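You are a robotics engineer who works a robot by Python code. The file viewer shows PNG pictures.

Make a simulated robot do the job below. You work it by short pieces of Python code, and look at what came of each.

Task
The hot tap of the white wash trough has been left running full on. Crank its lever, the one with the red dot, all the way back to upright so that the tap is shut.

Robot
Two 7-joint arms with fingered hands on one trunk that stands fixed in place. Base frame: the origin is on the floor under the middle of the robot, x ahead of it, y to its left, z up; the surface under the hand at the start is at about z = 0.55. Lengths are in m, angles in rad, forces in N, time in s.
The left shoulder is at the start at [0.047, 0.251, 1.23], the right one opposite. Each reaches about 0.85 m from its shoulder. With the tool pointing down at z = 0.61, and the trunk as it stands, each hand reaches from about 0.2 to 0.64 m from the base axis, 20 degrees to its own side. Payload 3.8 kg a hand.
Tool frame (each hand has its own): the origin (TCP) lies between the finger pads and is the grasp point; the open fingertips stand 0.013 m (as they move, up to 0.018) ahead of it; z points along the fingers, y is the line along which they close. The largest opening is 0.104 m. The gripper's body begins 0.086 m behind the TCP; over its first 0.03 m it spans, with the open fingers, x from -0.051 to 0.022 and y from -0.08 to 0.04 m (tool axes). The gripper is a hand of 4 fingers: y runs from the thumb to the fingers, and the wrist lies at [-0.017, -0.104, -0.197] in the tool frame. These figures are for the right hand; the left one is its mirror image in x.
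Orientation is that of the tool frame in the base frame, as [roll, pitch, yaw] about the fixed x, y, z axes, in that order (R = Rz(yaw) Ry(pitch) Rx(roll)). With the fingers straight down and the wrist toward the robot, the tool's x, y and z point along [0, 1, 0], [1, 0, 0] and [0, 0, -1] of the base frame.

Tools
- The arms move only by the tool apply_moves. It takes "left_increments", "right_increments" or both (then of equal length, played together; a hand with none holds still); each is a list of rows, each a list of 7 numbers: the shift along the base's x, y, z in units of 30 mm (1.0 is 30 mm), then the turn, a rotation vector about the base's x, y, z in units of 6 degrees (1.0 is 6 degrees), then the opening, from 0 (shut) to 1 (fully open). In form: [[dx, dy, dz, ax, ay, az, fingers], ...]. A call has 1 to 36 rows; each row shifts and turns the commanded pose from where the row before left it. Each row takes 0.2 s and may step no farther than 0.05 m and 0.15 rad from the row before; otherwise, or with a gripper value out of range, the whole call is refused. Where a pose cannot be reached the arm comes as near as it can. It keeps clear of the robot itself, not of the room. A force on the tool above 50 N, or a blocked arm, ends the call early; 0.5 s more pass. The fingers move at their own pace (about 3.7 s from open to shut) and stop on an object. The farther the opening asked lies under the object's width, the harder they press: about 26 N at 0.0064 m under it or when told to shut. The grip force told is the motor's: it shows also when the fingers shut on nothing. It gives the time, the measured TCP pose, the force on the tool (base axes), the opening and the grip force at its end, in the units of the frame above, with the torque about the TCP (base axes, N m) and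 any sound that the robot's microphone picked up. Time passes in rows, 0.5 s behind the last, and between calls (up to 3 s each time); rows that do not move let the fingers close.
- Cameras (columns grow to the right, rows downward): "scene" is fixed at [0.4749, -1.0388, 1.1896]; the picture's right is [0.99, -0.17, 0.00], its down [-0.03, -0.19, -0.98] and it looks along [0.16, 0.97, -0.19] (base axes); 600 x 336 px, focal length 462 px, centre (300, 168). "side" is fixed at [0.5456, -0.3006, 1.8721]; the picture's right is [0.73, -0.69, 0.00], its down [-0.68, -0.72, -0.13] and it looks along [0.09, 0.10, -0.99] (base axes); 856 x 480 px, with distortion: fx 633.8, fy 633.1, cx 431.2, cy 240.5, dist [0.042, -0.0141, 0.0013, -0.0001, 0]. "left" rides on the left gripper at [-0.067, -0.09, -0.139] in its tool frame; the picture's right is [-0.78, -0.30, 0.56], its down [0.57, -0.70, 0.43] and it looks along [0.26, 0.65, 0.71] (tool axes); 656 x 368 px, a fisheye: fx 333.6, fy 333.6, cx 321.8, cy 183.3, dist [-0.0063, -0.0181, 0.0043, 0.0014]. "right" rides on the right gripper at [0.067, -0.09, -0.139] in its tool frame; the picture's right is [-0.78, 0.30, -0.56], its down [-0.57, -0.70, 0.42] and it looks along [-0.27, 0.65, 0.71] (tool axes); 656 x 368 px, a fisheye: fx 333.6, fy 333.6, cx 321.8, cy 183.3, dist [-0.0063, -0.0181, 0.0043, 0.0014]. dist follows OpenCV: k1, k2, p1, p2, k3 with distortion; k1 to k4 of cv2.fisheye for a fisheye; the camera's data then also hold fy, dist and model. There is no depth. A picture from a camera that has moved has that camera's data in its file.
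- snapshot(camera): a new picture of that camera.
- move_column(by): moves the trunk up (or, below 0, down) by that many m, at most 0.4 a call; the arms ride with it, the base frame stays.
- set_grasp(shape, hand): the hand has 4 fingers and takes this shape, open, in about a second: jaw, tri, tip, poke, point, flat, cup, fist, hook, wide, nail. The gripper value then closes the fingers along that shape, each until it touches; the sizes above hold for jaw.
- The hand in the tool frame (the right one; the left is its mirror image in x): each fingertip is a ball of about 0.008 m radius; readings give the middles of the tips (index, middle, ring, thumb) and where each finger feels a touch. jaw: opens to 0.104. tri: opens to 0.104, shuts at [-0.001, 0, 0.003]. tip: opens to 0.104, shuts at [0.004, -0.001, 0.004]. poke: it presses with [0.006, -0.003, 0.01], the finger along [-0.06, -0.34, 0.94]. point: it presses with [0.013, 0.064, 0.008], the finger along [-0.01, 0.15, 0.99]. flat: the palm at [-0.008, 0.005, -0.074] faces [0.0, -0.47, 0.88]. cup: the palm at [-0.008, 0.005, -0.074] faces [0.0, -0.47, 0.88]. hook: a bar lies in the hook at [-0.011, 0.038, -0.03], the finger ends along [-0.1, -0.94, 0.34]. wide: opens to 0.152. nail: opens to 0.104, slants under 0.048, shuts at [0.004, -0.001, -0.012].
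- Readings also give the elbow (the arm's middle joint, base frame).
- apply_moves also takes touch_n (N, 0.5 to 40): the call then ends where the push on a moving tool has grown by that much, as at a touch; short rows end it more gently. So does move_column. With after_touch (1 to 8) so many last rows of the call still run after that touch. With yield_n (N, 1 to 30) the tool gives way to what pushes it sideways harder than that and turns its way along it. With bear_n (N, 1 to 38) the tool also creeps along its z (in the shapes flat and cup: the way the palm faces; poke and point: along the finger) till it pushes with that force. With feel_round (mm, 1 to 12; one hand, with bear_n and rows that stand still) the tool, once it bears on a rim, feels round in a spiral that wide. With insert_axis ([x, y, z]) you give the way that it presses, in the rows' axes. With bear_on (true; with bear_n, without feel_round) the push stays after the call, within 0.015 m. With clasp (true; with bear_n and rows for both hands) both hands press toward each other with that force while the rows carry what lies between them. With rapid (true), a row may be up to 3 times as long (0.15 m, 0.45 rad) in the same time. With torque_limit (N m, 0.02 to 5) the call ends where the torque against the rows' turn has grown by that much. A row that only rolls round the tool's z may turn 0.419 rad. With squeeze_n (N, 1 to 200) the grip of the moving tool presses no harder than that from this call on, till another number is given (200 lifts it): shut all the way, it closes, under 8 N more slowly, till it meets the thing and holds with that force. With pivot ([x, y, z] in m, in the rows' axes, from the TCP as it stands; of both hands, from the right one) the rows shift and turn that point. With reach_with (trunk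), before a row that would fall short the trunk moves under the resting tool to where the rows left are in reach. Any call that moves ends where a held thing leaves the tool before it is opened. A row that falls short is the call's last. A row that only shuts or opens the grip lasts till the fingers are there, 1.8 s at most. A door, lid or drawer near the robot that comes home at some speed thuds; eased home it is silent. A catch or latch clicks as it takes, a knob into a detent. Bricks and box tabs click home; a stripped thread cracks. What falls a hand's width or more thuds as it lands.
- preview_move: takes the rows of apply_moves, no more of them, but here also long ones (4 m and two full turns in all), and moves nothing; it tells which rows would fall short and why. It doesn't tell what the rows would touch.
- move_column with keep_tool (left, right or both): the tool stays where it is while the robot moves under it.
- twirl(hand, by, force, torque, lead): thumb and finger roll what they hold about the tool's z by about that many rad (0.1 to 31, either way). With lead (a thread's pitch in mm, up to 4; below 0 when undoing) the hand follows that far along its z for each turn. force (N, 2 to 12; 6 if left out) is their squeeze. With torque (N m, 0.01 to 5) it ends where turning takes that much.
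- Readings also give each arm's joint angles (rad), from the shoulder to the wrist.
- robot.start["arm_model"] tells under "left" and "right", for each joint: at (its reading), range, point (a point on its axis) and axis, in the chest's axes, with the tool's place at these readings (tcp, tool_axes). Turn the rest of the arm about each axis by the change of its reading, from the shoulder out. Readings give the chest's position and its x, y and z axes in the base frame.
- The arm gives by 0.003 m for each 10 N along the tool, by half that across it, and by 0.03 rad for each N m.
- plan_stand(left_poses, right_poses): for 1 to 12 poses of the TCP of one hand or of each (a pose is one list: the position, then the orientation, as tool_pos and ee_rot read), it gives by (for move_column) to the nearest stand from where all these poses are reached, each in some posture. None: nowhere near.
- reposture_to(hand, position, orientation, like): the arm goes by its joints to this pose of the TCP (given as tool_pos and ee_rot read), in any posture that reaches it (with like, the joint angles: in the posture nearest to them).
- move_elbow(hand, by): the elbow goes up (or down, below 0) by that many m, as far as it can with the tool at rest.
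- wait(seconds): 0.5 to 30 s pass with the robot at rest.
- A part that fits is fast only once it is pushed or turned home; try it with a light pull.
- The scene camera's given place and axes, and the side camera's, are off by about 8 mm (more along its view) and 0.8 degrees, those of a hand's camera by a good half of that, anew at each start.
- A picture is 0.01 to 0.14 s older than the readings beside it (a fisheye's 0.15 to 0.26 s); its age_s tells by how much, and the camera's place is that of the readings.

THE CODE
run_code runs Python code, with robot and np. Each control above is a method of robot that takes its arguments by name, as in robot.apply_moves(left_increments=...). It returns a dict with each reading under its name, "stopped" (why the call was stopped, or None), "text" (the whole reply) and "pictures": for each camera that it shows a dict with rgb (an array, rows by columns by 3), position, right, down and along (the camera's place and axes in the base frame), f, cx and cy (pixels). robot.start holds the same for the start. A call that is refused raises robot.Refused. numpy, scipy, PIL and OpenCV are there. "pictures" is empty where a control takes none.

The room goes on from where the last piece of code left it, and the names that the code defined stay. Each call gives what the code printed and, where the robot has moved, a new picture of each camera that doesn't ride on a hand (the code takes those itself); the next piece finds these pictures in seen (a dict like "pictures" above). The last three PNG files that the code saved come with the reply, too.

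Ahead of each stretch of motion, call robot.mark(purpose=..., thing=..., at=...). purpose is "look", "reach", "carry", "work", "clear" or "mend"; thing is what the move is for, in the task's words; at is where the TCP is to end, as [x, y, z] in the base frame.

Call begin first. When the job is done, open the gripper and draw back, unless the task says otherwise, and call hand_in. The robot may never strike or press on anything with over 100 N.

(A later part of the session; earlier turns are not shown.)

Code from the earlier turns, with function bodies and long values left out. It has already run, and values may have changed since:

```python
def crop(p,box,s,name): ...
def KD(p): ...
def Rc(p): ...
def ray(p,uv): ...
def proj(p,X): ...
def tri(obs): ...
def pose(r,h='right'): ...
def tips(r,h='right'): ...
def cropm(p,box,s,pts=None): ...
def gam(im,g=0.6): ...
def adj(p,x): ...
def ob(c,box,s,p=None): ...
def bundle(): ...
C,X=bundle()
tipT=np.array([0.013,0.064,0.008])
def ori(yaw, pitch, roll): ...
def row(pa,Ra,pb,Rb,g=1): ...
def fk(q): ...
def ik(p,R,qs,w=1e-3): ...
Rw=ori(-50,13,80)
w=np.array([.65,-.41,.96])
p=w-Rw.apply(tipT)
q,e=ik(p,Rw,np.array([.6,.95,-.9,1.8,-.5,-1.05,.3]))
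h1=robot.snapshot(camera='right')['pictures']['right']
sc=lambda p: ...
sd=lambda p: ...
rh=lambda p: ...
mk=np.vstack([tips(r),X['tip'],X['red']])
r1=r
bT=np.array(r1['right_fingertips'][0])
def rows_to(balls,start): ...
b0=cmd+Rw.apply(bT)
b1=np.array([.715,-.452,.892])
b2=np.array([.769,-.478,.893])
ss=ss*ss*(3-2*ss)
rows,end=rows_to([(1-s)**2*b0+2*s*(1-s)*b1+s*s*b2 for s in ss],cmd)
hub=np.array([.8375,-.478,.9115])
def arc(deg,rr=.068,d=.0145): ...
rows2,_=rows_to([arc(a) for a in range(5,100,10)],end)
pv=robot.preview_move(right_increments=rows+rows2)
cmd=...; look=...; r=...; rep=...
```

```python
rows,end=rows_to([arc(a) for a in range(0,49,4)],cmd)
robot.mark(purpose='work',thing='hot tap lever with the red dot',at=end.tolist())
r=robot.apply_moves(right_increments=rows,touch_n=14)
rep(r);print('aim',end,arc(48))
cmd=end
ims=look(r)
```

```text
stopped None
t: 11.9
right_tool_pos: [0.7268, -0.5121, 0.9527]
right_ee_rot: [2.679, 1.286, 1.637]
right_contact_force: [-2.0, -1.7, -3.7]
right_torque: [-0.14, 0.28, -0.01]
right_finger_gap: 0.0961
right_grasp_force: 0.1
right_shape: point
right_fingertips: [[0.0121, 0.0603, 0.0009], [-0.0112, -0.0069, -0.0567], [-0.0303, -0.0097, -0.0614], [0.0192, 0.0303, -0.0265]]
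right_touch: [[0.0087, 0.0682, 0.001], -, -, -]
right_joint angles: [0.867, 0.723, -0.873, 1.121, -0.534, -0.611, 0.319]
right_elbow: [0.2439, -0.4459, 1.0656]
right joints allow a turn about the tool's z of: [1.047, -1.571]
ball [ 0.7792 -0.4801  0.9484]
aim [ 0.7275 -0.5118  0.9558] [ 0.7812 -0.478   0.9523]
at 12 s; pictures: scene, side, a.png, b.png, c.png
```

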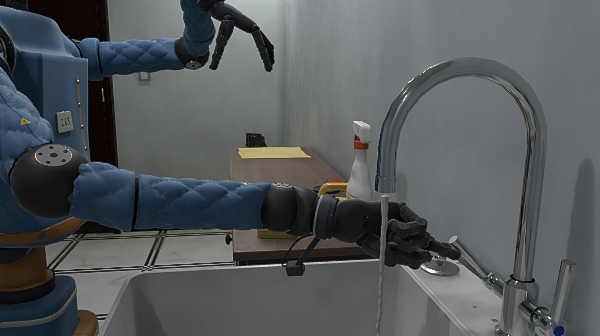

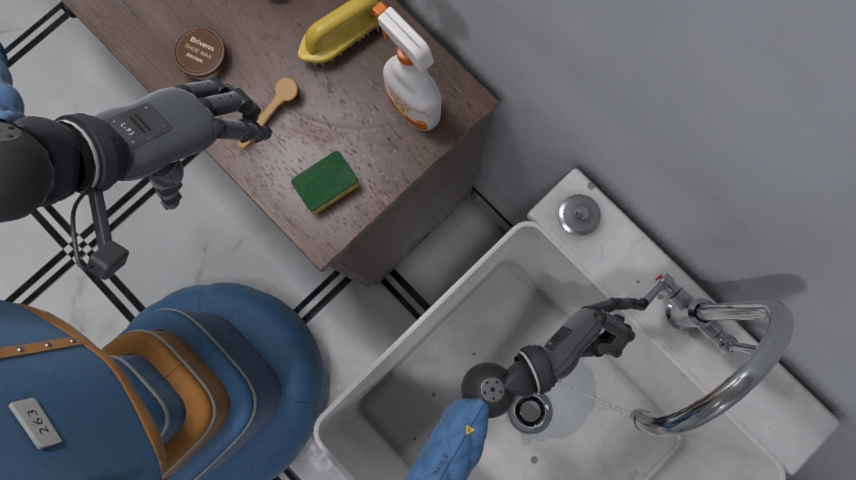

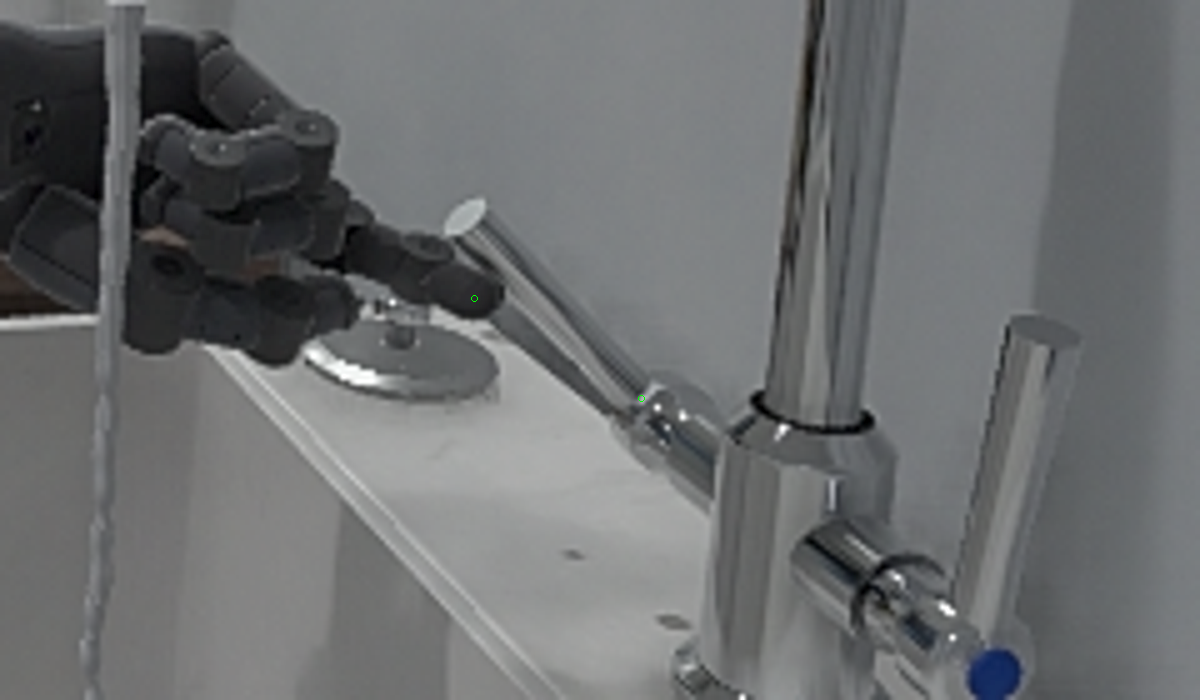

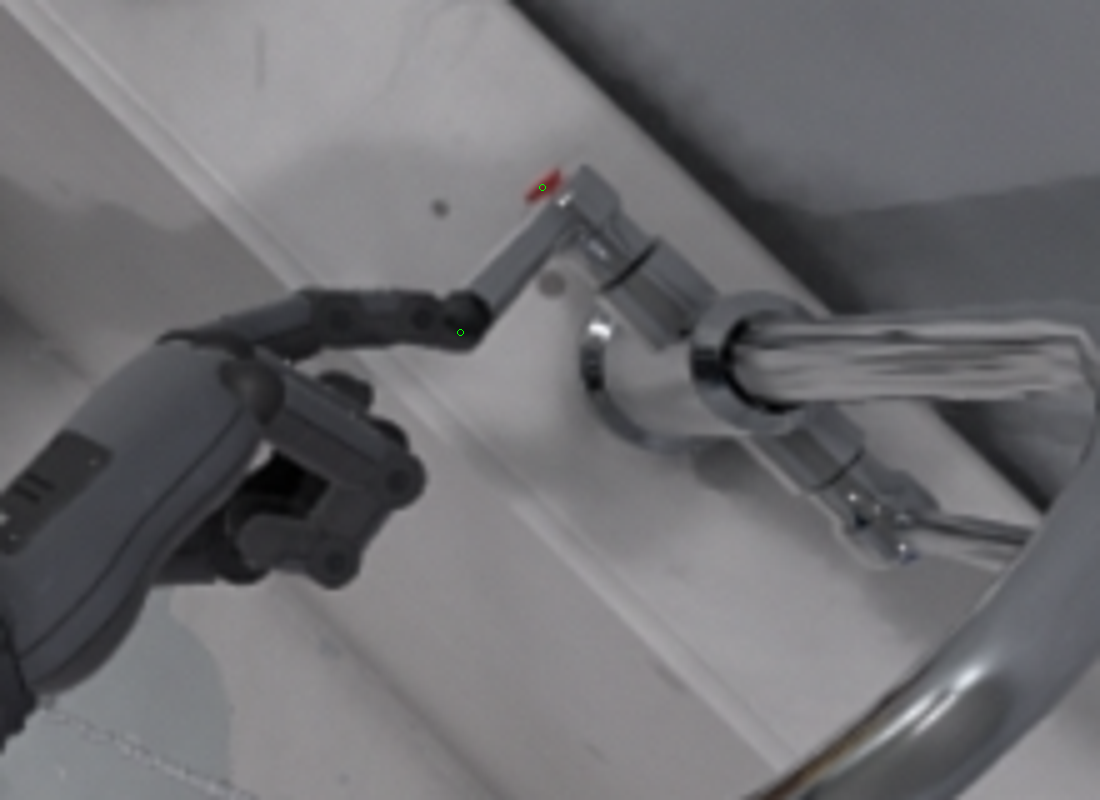

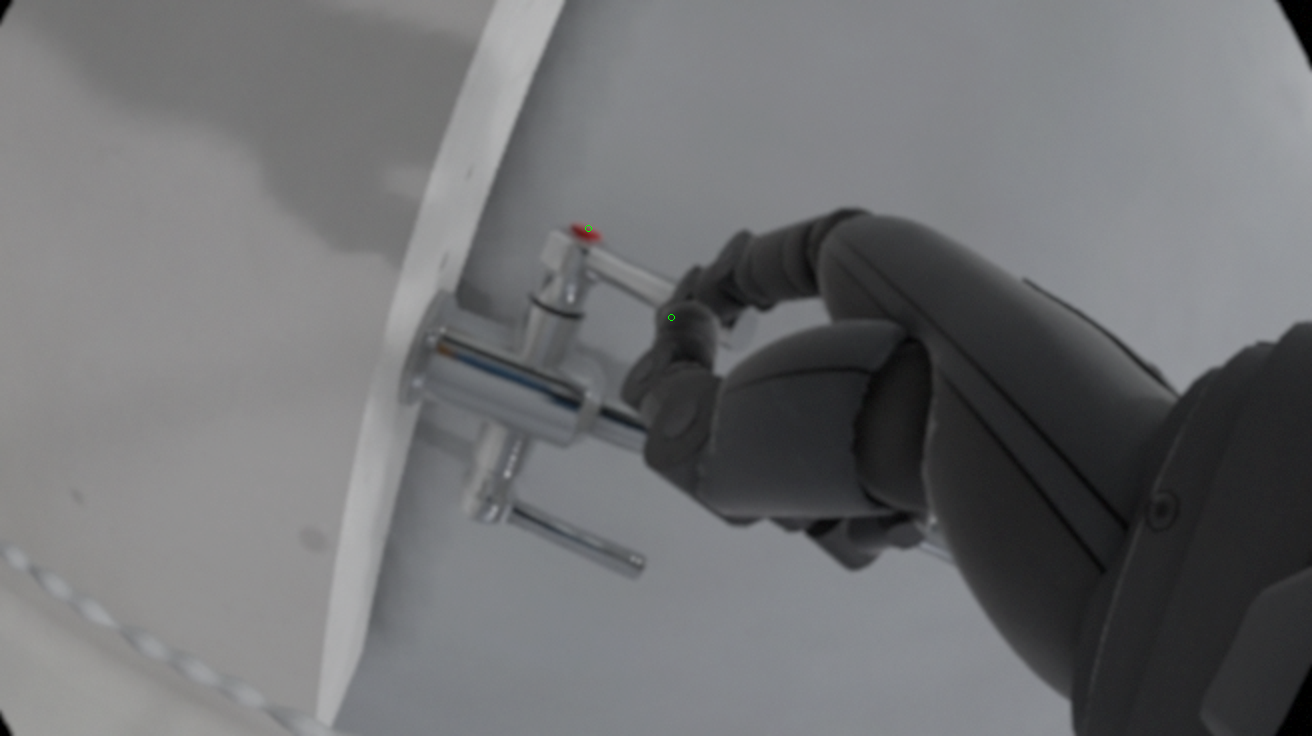

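```python
angs=[52,56,60,64,68,72,76,80,84,87,89.5,91.5,93,94.5,96,97.5,99,100.5]
rows,end=rows_to([arc(a)+[0,.002*min(1,(a-48)/30),0] for a in angs],cmd)
robot.mark(purpose='work',thing='hot tap lever with the red dot',at=(arc(96)+[0,.002,0]-Rw.apply(bT)).tolist())
r=robot.apply_moves(right_increments=rows,touch_n=7)
rep(r);print('aim',end)
ims=look(r)
```

```text
stopped stopped in row 14 (right hand): the force on the tool changed by as much as was asked; the commanded pose now lies on the row's line, as far along as the tool got
t: 15.2
right_tool_pos: [0.769, -0.5124, 0.9832]
right_ee_rot: [2.647, 1.283, 1.606]
right_contact_force: [-6.5, -1.6, -0.2]
right_torque: [-0.04, 0.13, 0.12]
right_finger_gap: 0.0961
right_grasp_force: 0.0
right_shape: point
right_fingertips: [[0.0133, 0.0611, 0.0007], [-0.0112, -0.0069, -0.0567], [-0.0303, -0.0097, -0.0614], [0.0192, 0.0303, -0.0265]]
right_touch: [[0.0178, 0.0683, 0.0067], -, -, -]
right_joint angles: [1.018, 0.611, -0.878, 0.887, -0.515, -0.504, 0.264]
right_elbow: [0.2843, -0.4186, 1.0833]
right joints allow a turn about the tool's z of: [0.698, -1.047]
stopped in row 14 (right hand): the force on the tool changed by as much as was asked; the commanded pose now lies on the row's line, as far along as the tool got
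ball [ 0.822  -0.4795  0.9785]
aim [ 0.7819 -0.5098  0.9844]
at 15 s; pictures: scene, side, a.png, b.png, c.png
```

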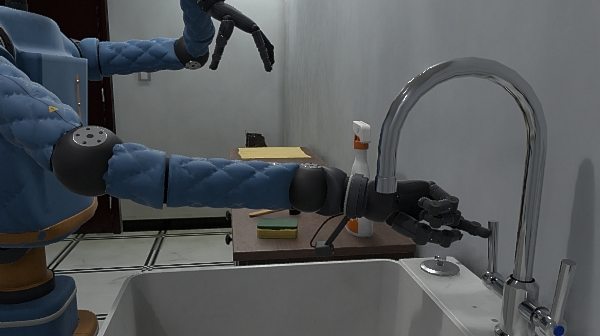

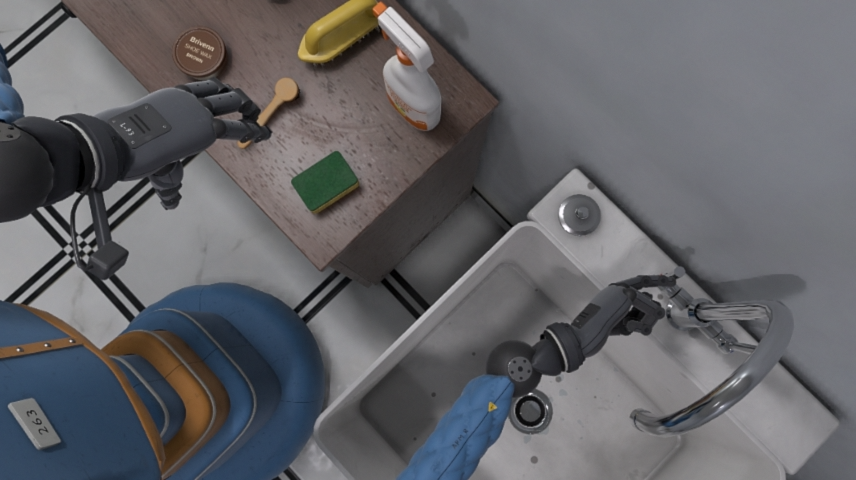

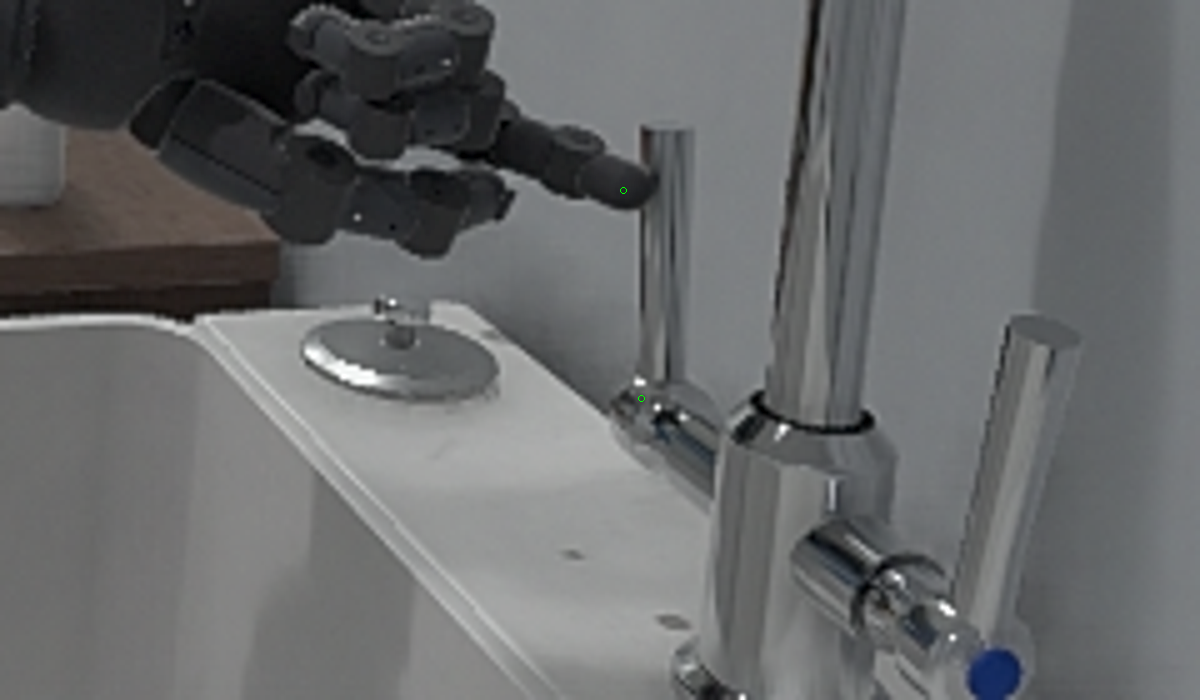

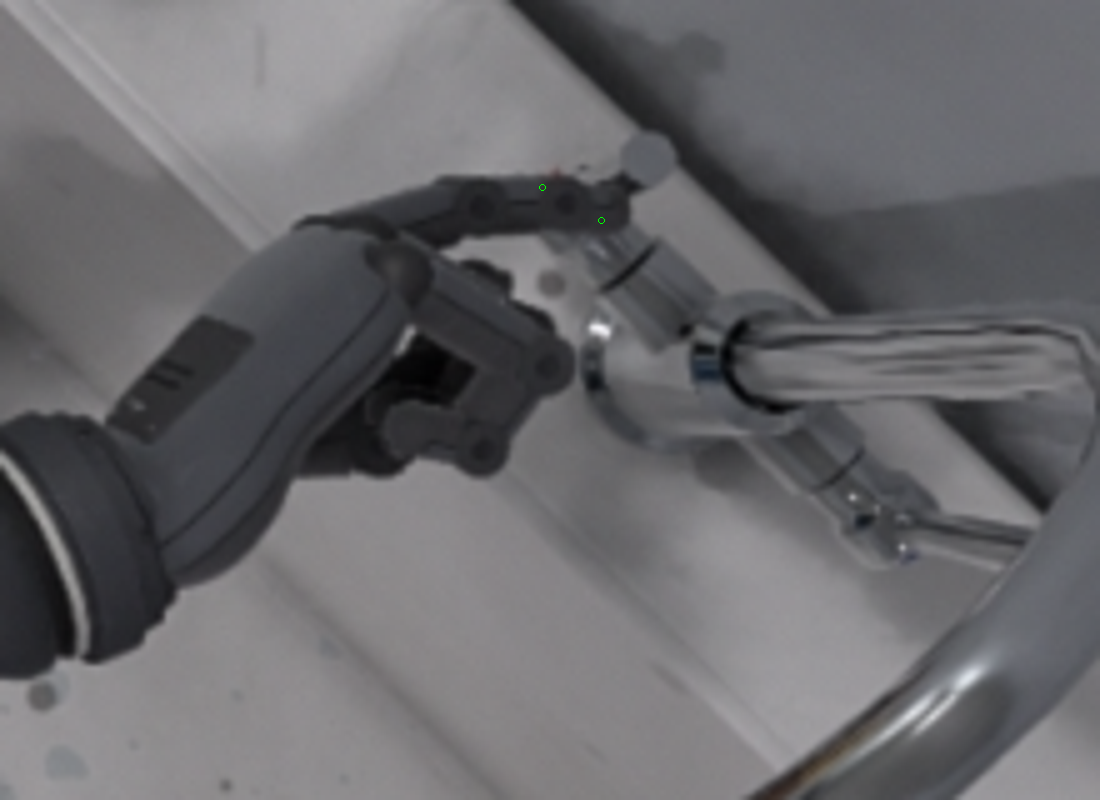

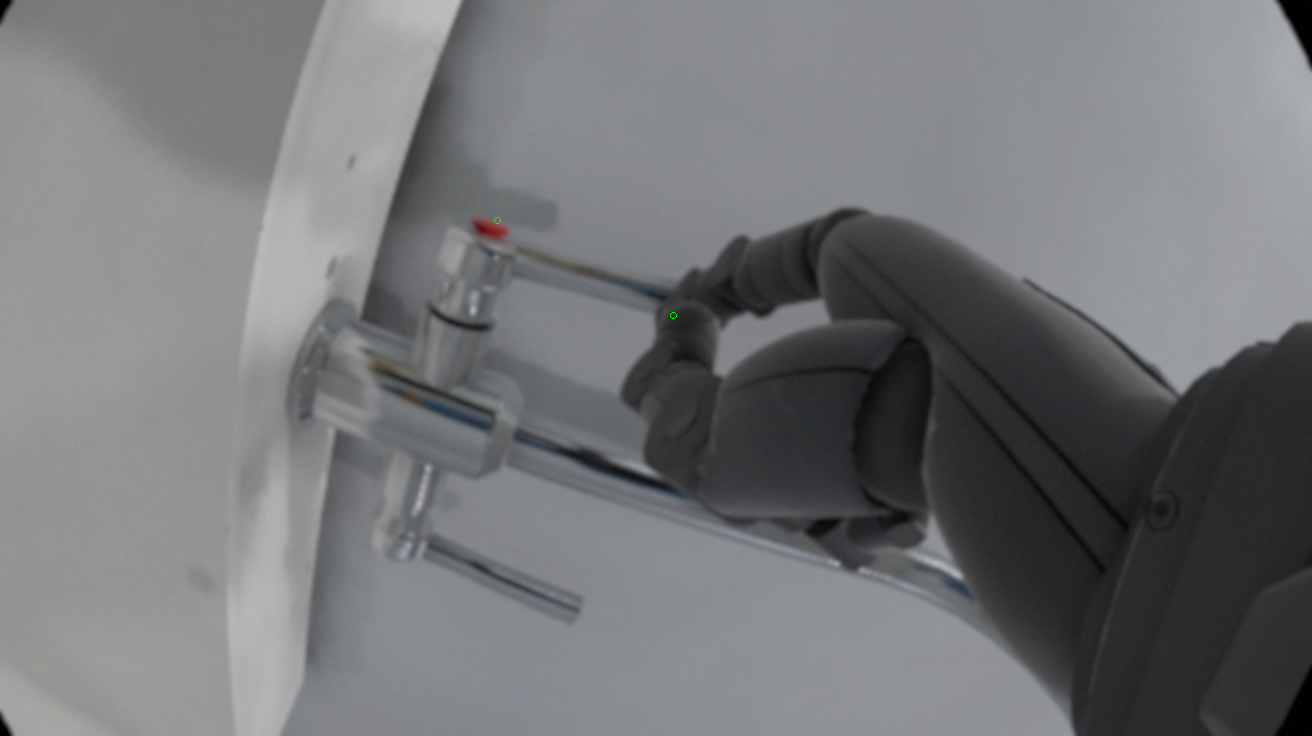

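```python
t,e=tri([(sc(ims['scene']),np.array([360+667/5-.5,196+128/5-.5])),(sd(ims['side']),np.array([550+648/5-.5,240+158/5-.5]))])
print(t,e,'angle from upright',np.degrees(np.arctan2(hub[0]-t[0],t[2]-hub[2])))
```

```text
[ 0.8383 -0.4729  0.9944] [array([ 0.2, -0.1]), array([-0.3,  0.1])] angle from upright -0.5217204287117644
at 15 s; pictures: none, as the robot has not moved
```

```python
cur=np.array(r['right_tool_pos']);b0=cur+Rw.apply(bT)
b1=b0+[-.08,.01,0];b2=b0+[-.19,.06,.005]
rows,end=rows_to([(1-s)**2*b0+2*s*(1-s)*b1+s*s*b2 for s in ss],cur)
pv=robot.preview_move(right_increments=rows);print(pv['text'])
if 'would fall short' not in pv['text']:
    robot.mark(purpose='clear',thing='hot tap lever with the red dot',at=end.tolist())
    r=robot.apply_moves(right_increments=rows);rep(r);ims=look(r)
```

```text
every row is in reach
right fingertips at the last pose, as now bent (base frame): [[0.634, -0.417, 0.984], [0.547, -0.41, 1.012], [0.542, -0.412, 1.031], [0.594, -0.408, 0.981]]
stopped None
t: 17.6
right_tool_pos: [0.5814, -0.4505, 0.9892]
right_ee_rot: [2.642, 1.283, 1.601]
right_contact_force: [-0.7, 0.0, -0.1]
right_torque: [0.02, -0.01, 0.0]
right_finger_gap: 0.0961
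right_grasp_force: 0.1
right_shape: point
right_fingertips: [[0.0134, 0.0633, 0.0], [-0.0112, -0.0069, -0.0567], [-0.0303, -0.0097, -0.0614], [0.0192, 0.0303, -0.0265]]
right_joint angles: [0.55, 1.037, -0.824, 1.937, -0.445, -1.093, 0.284]
right_elbow: [0.148, -0.515, 1.0767]
right joints allow a turn about the tool's z of: [3.316, -3.665]
ball [ 0.6359 -0.416   0.985 ]
at 18 s; pictures: scene, side, a.png, b.png, c.png
```

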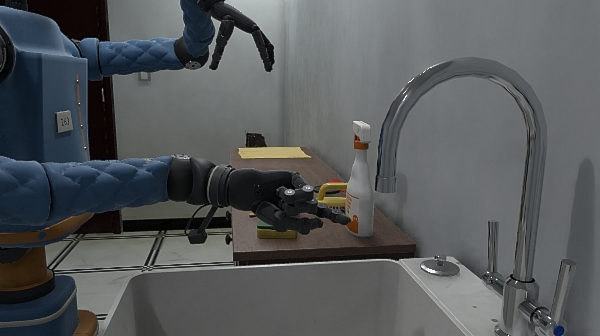

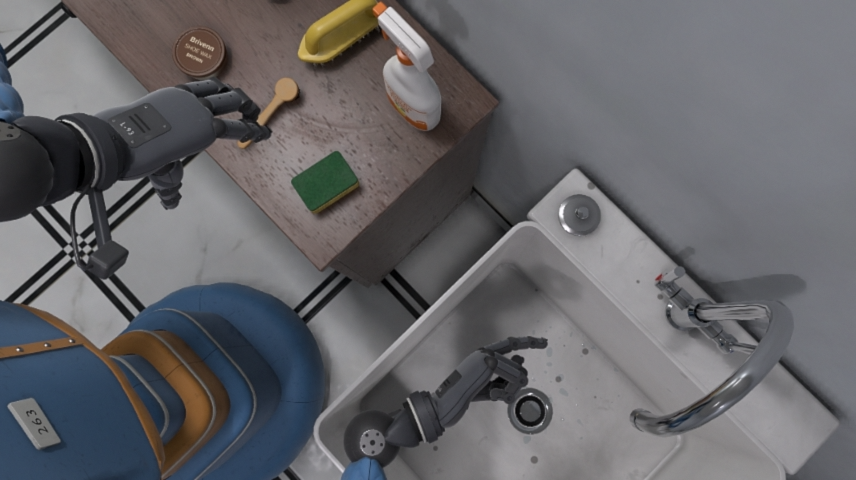

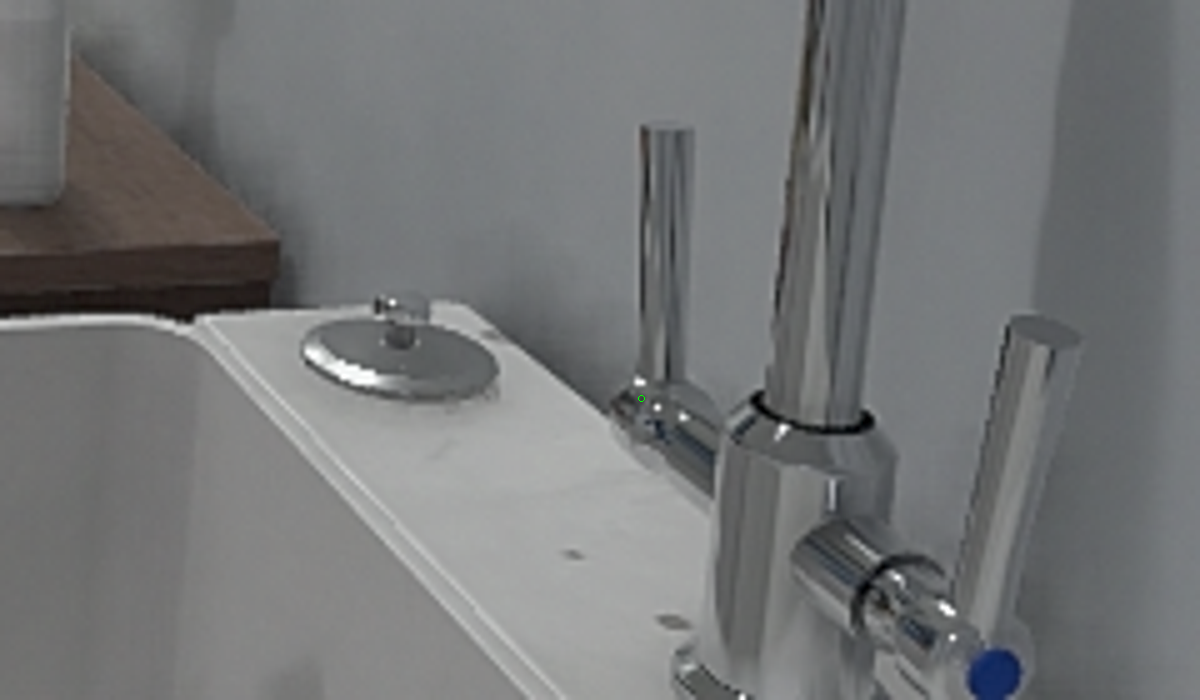

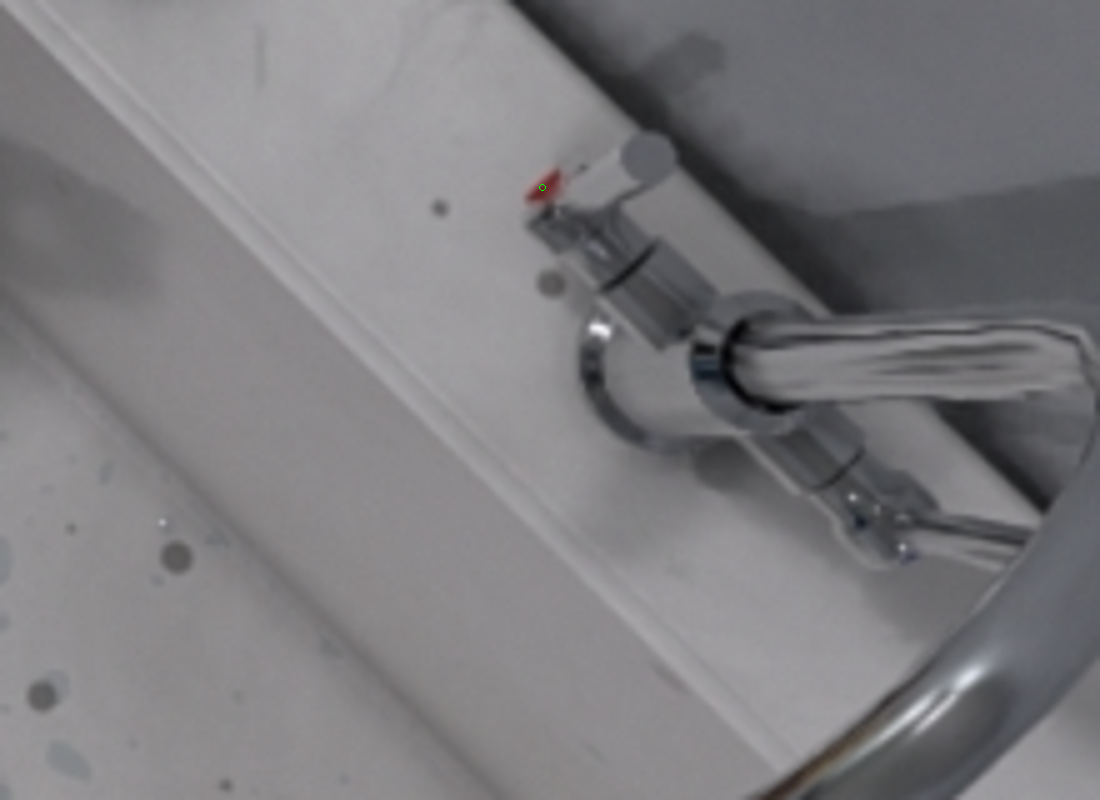

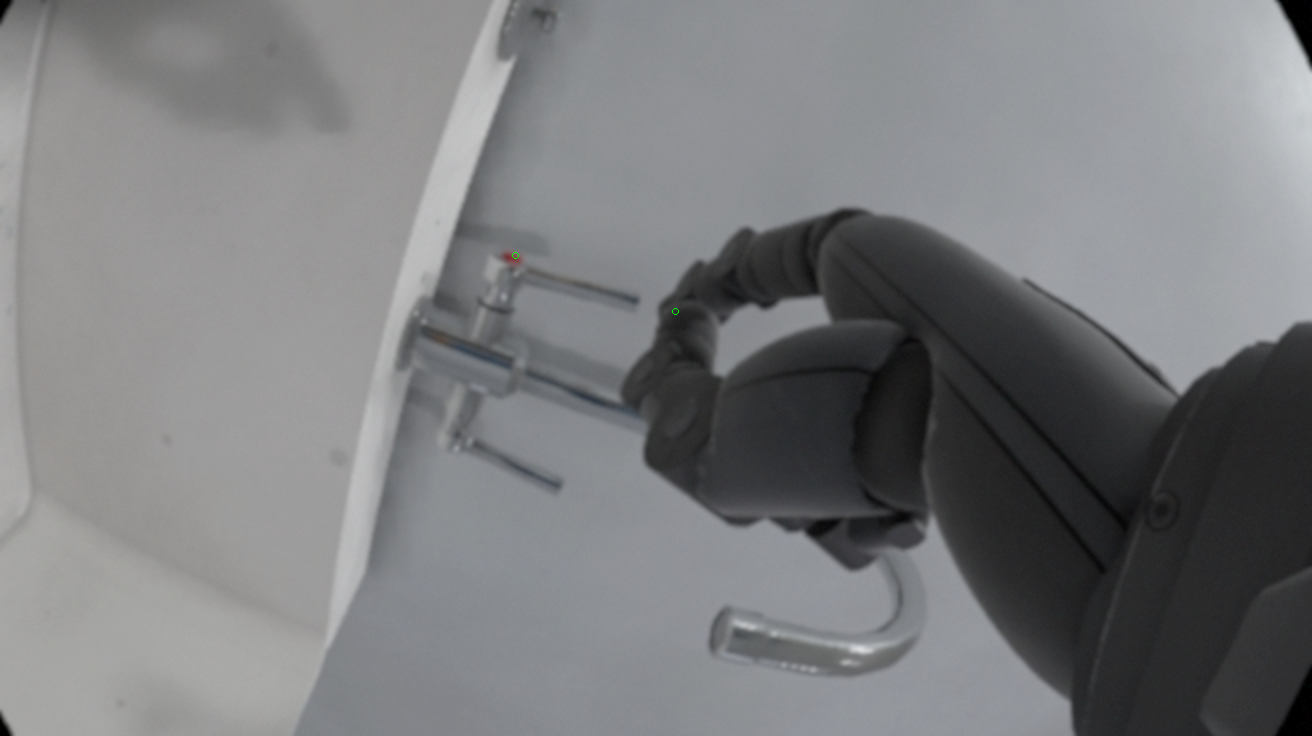

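Request:
hand_in()

```text
Handed in.
```

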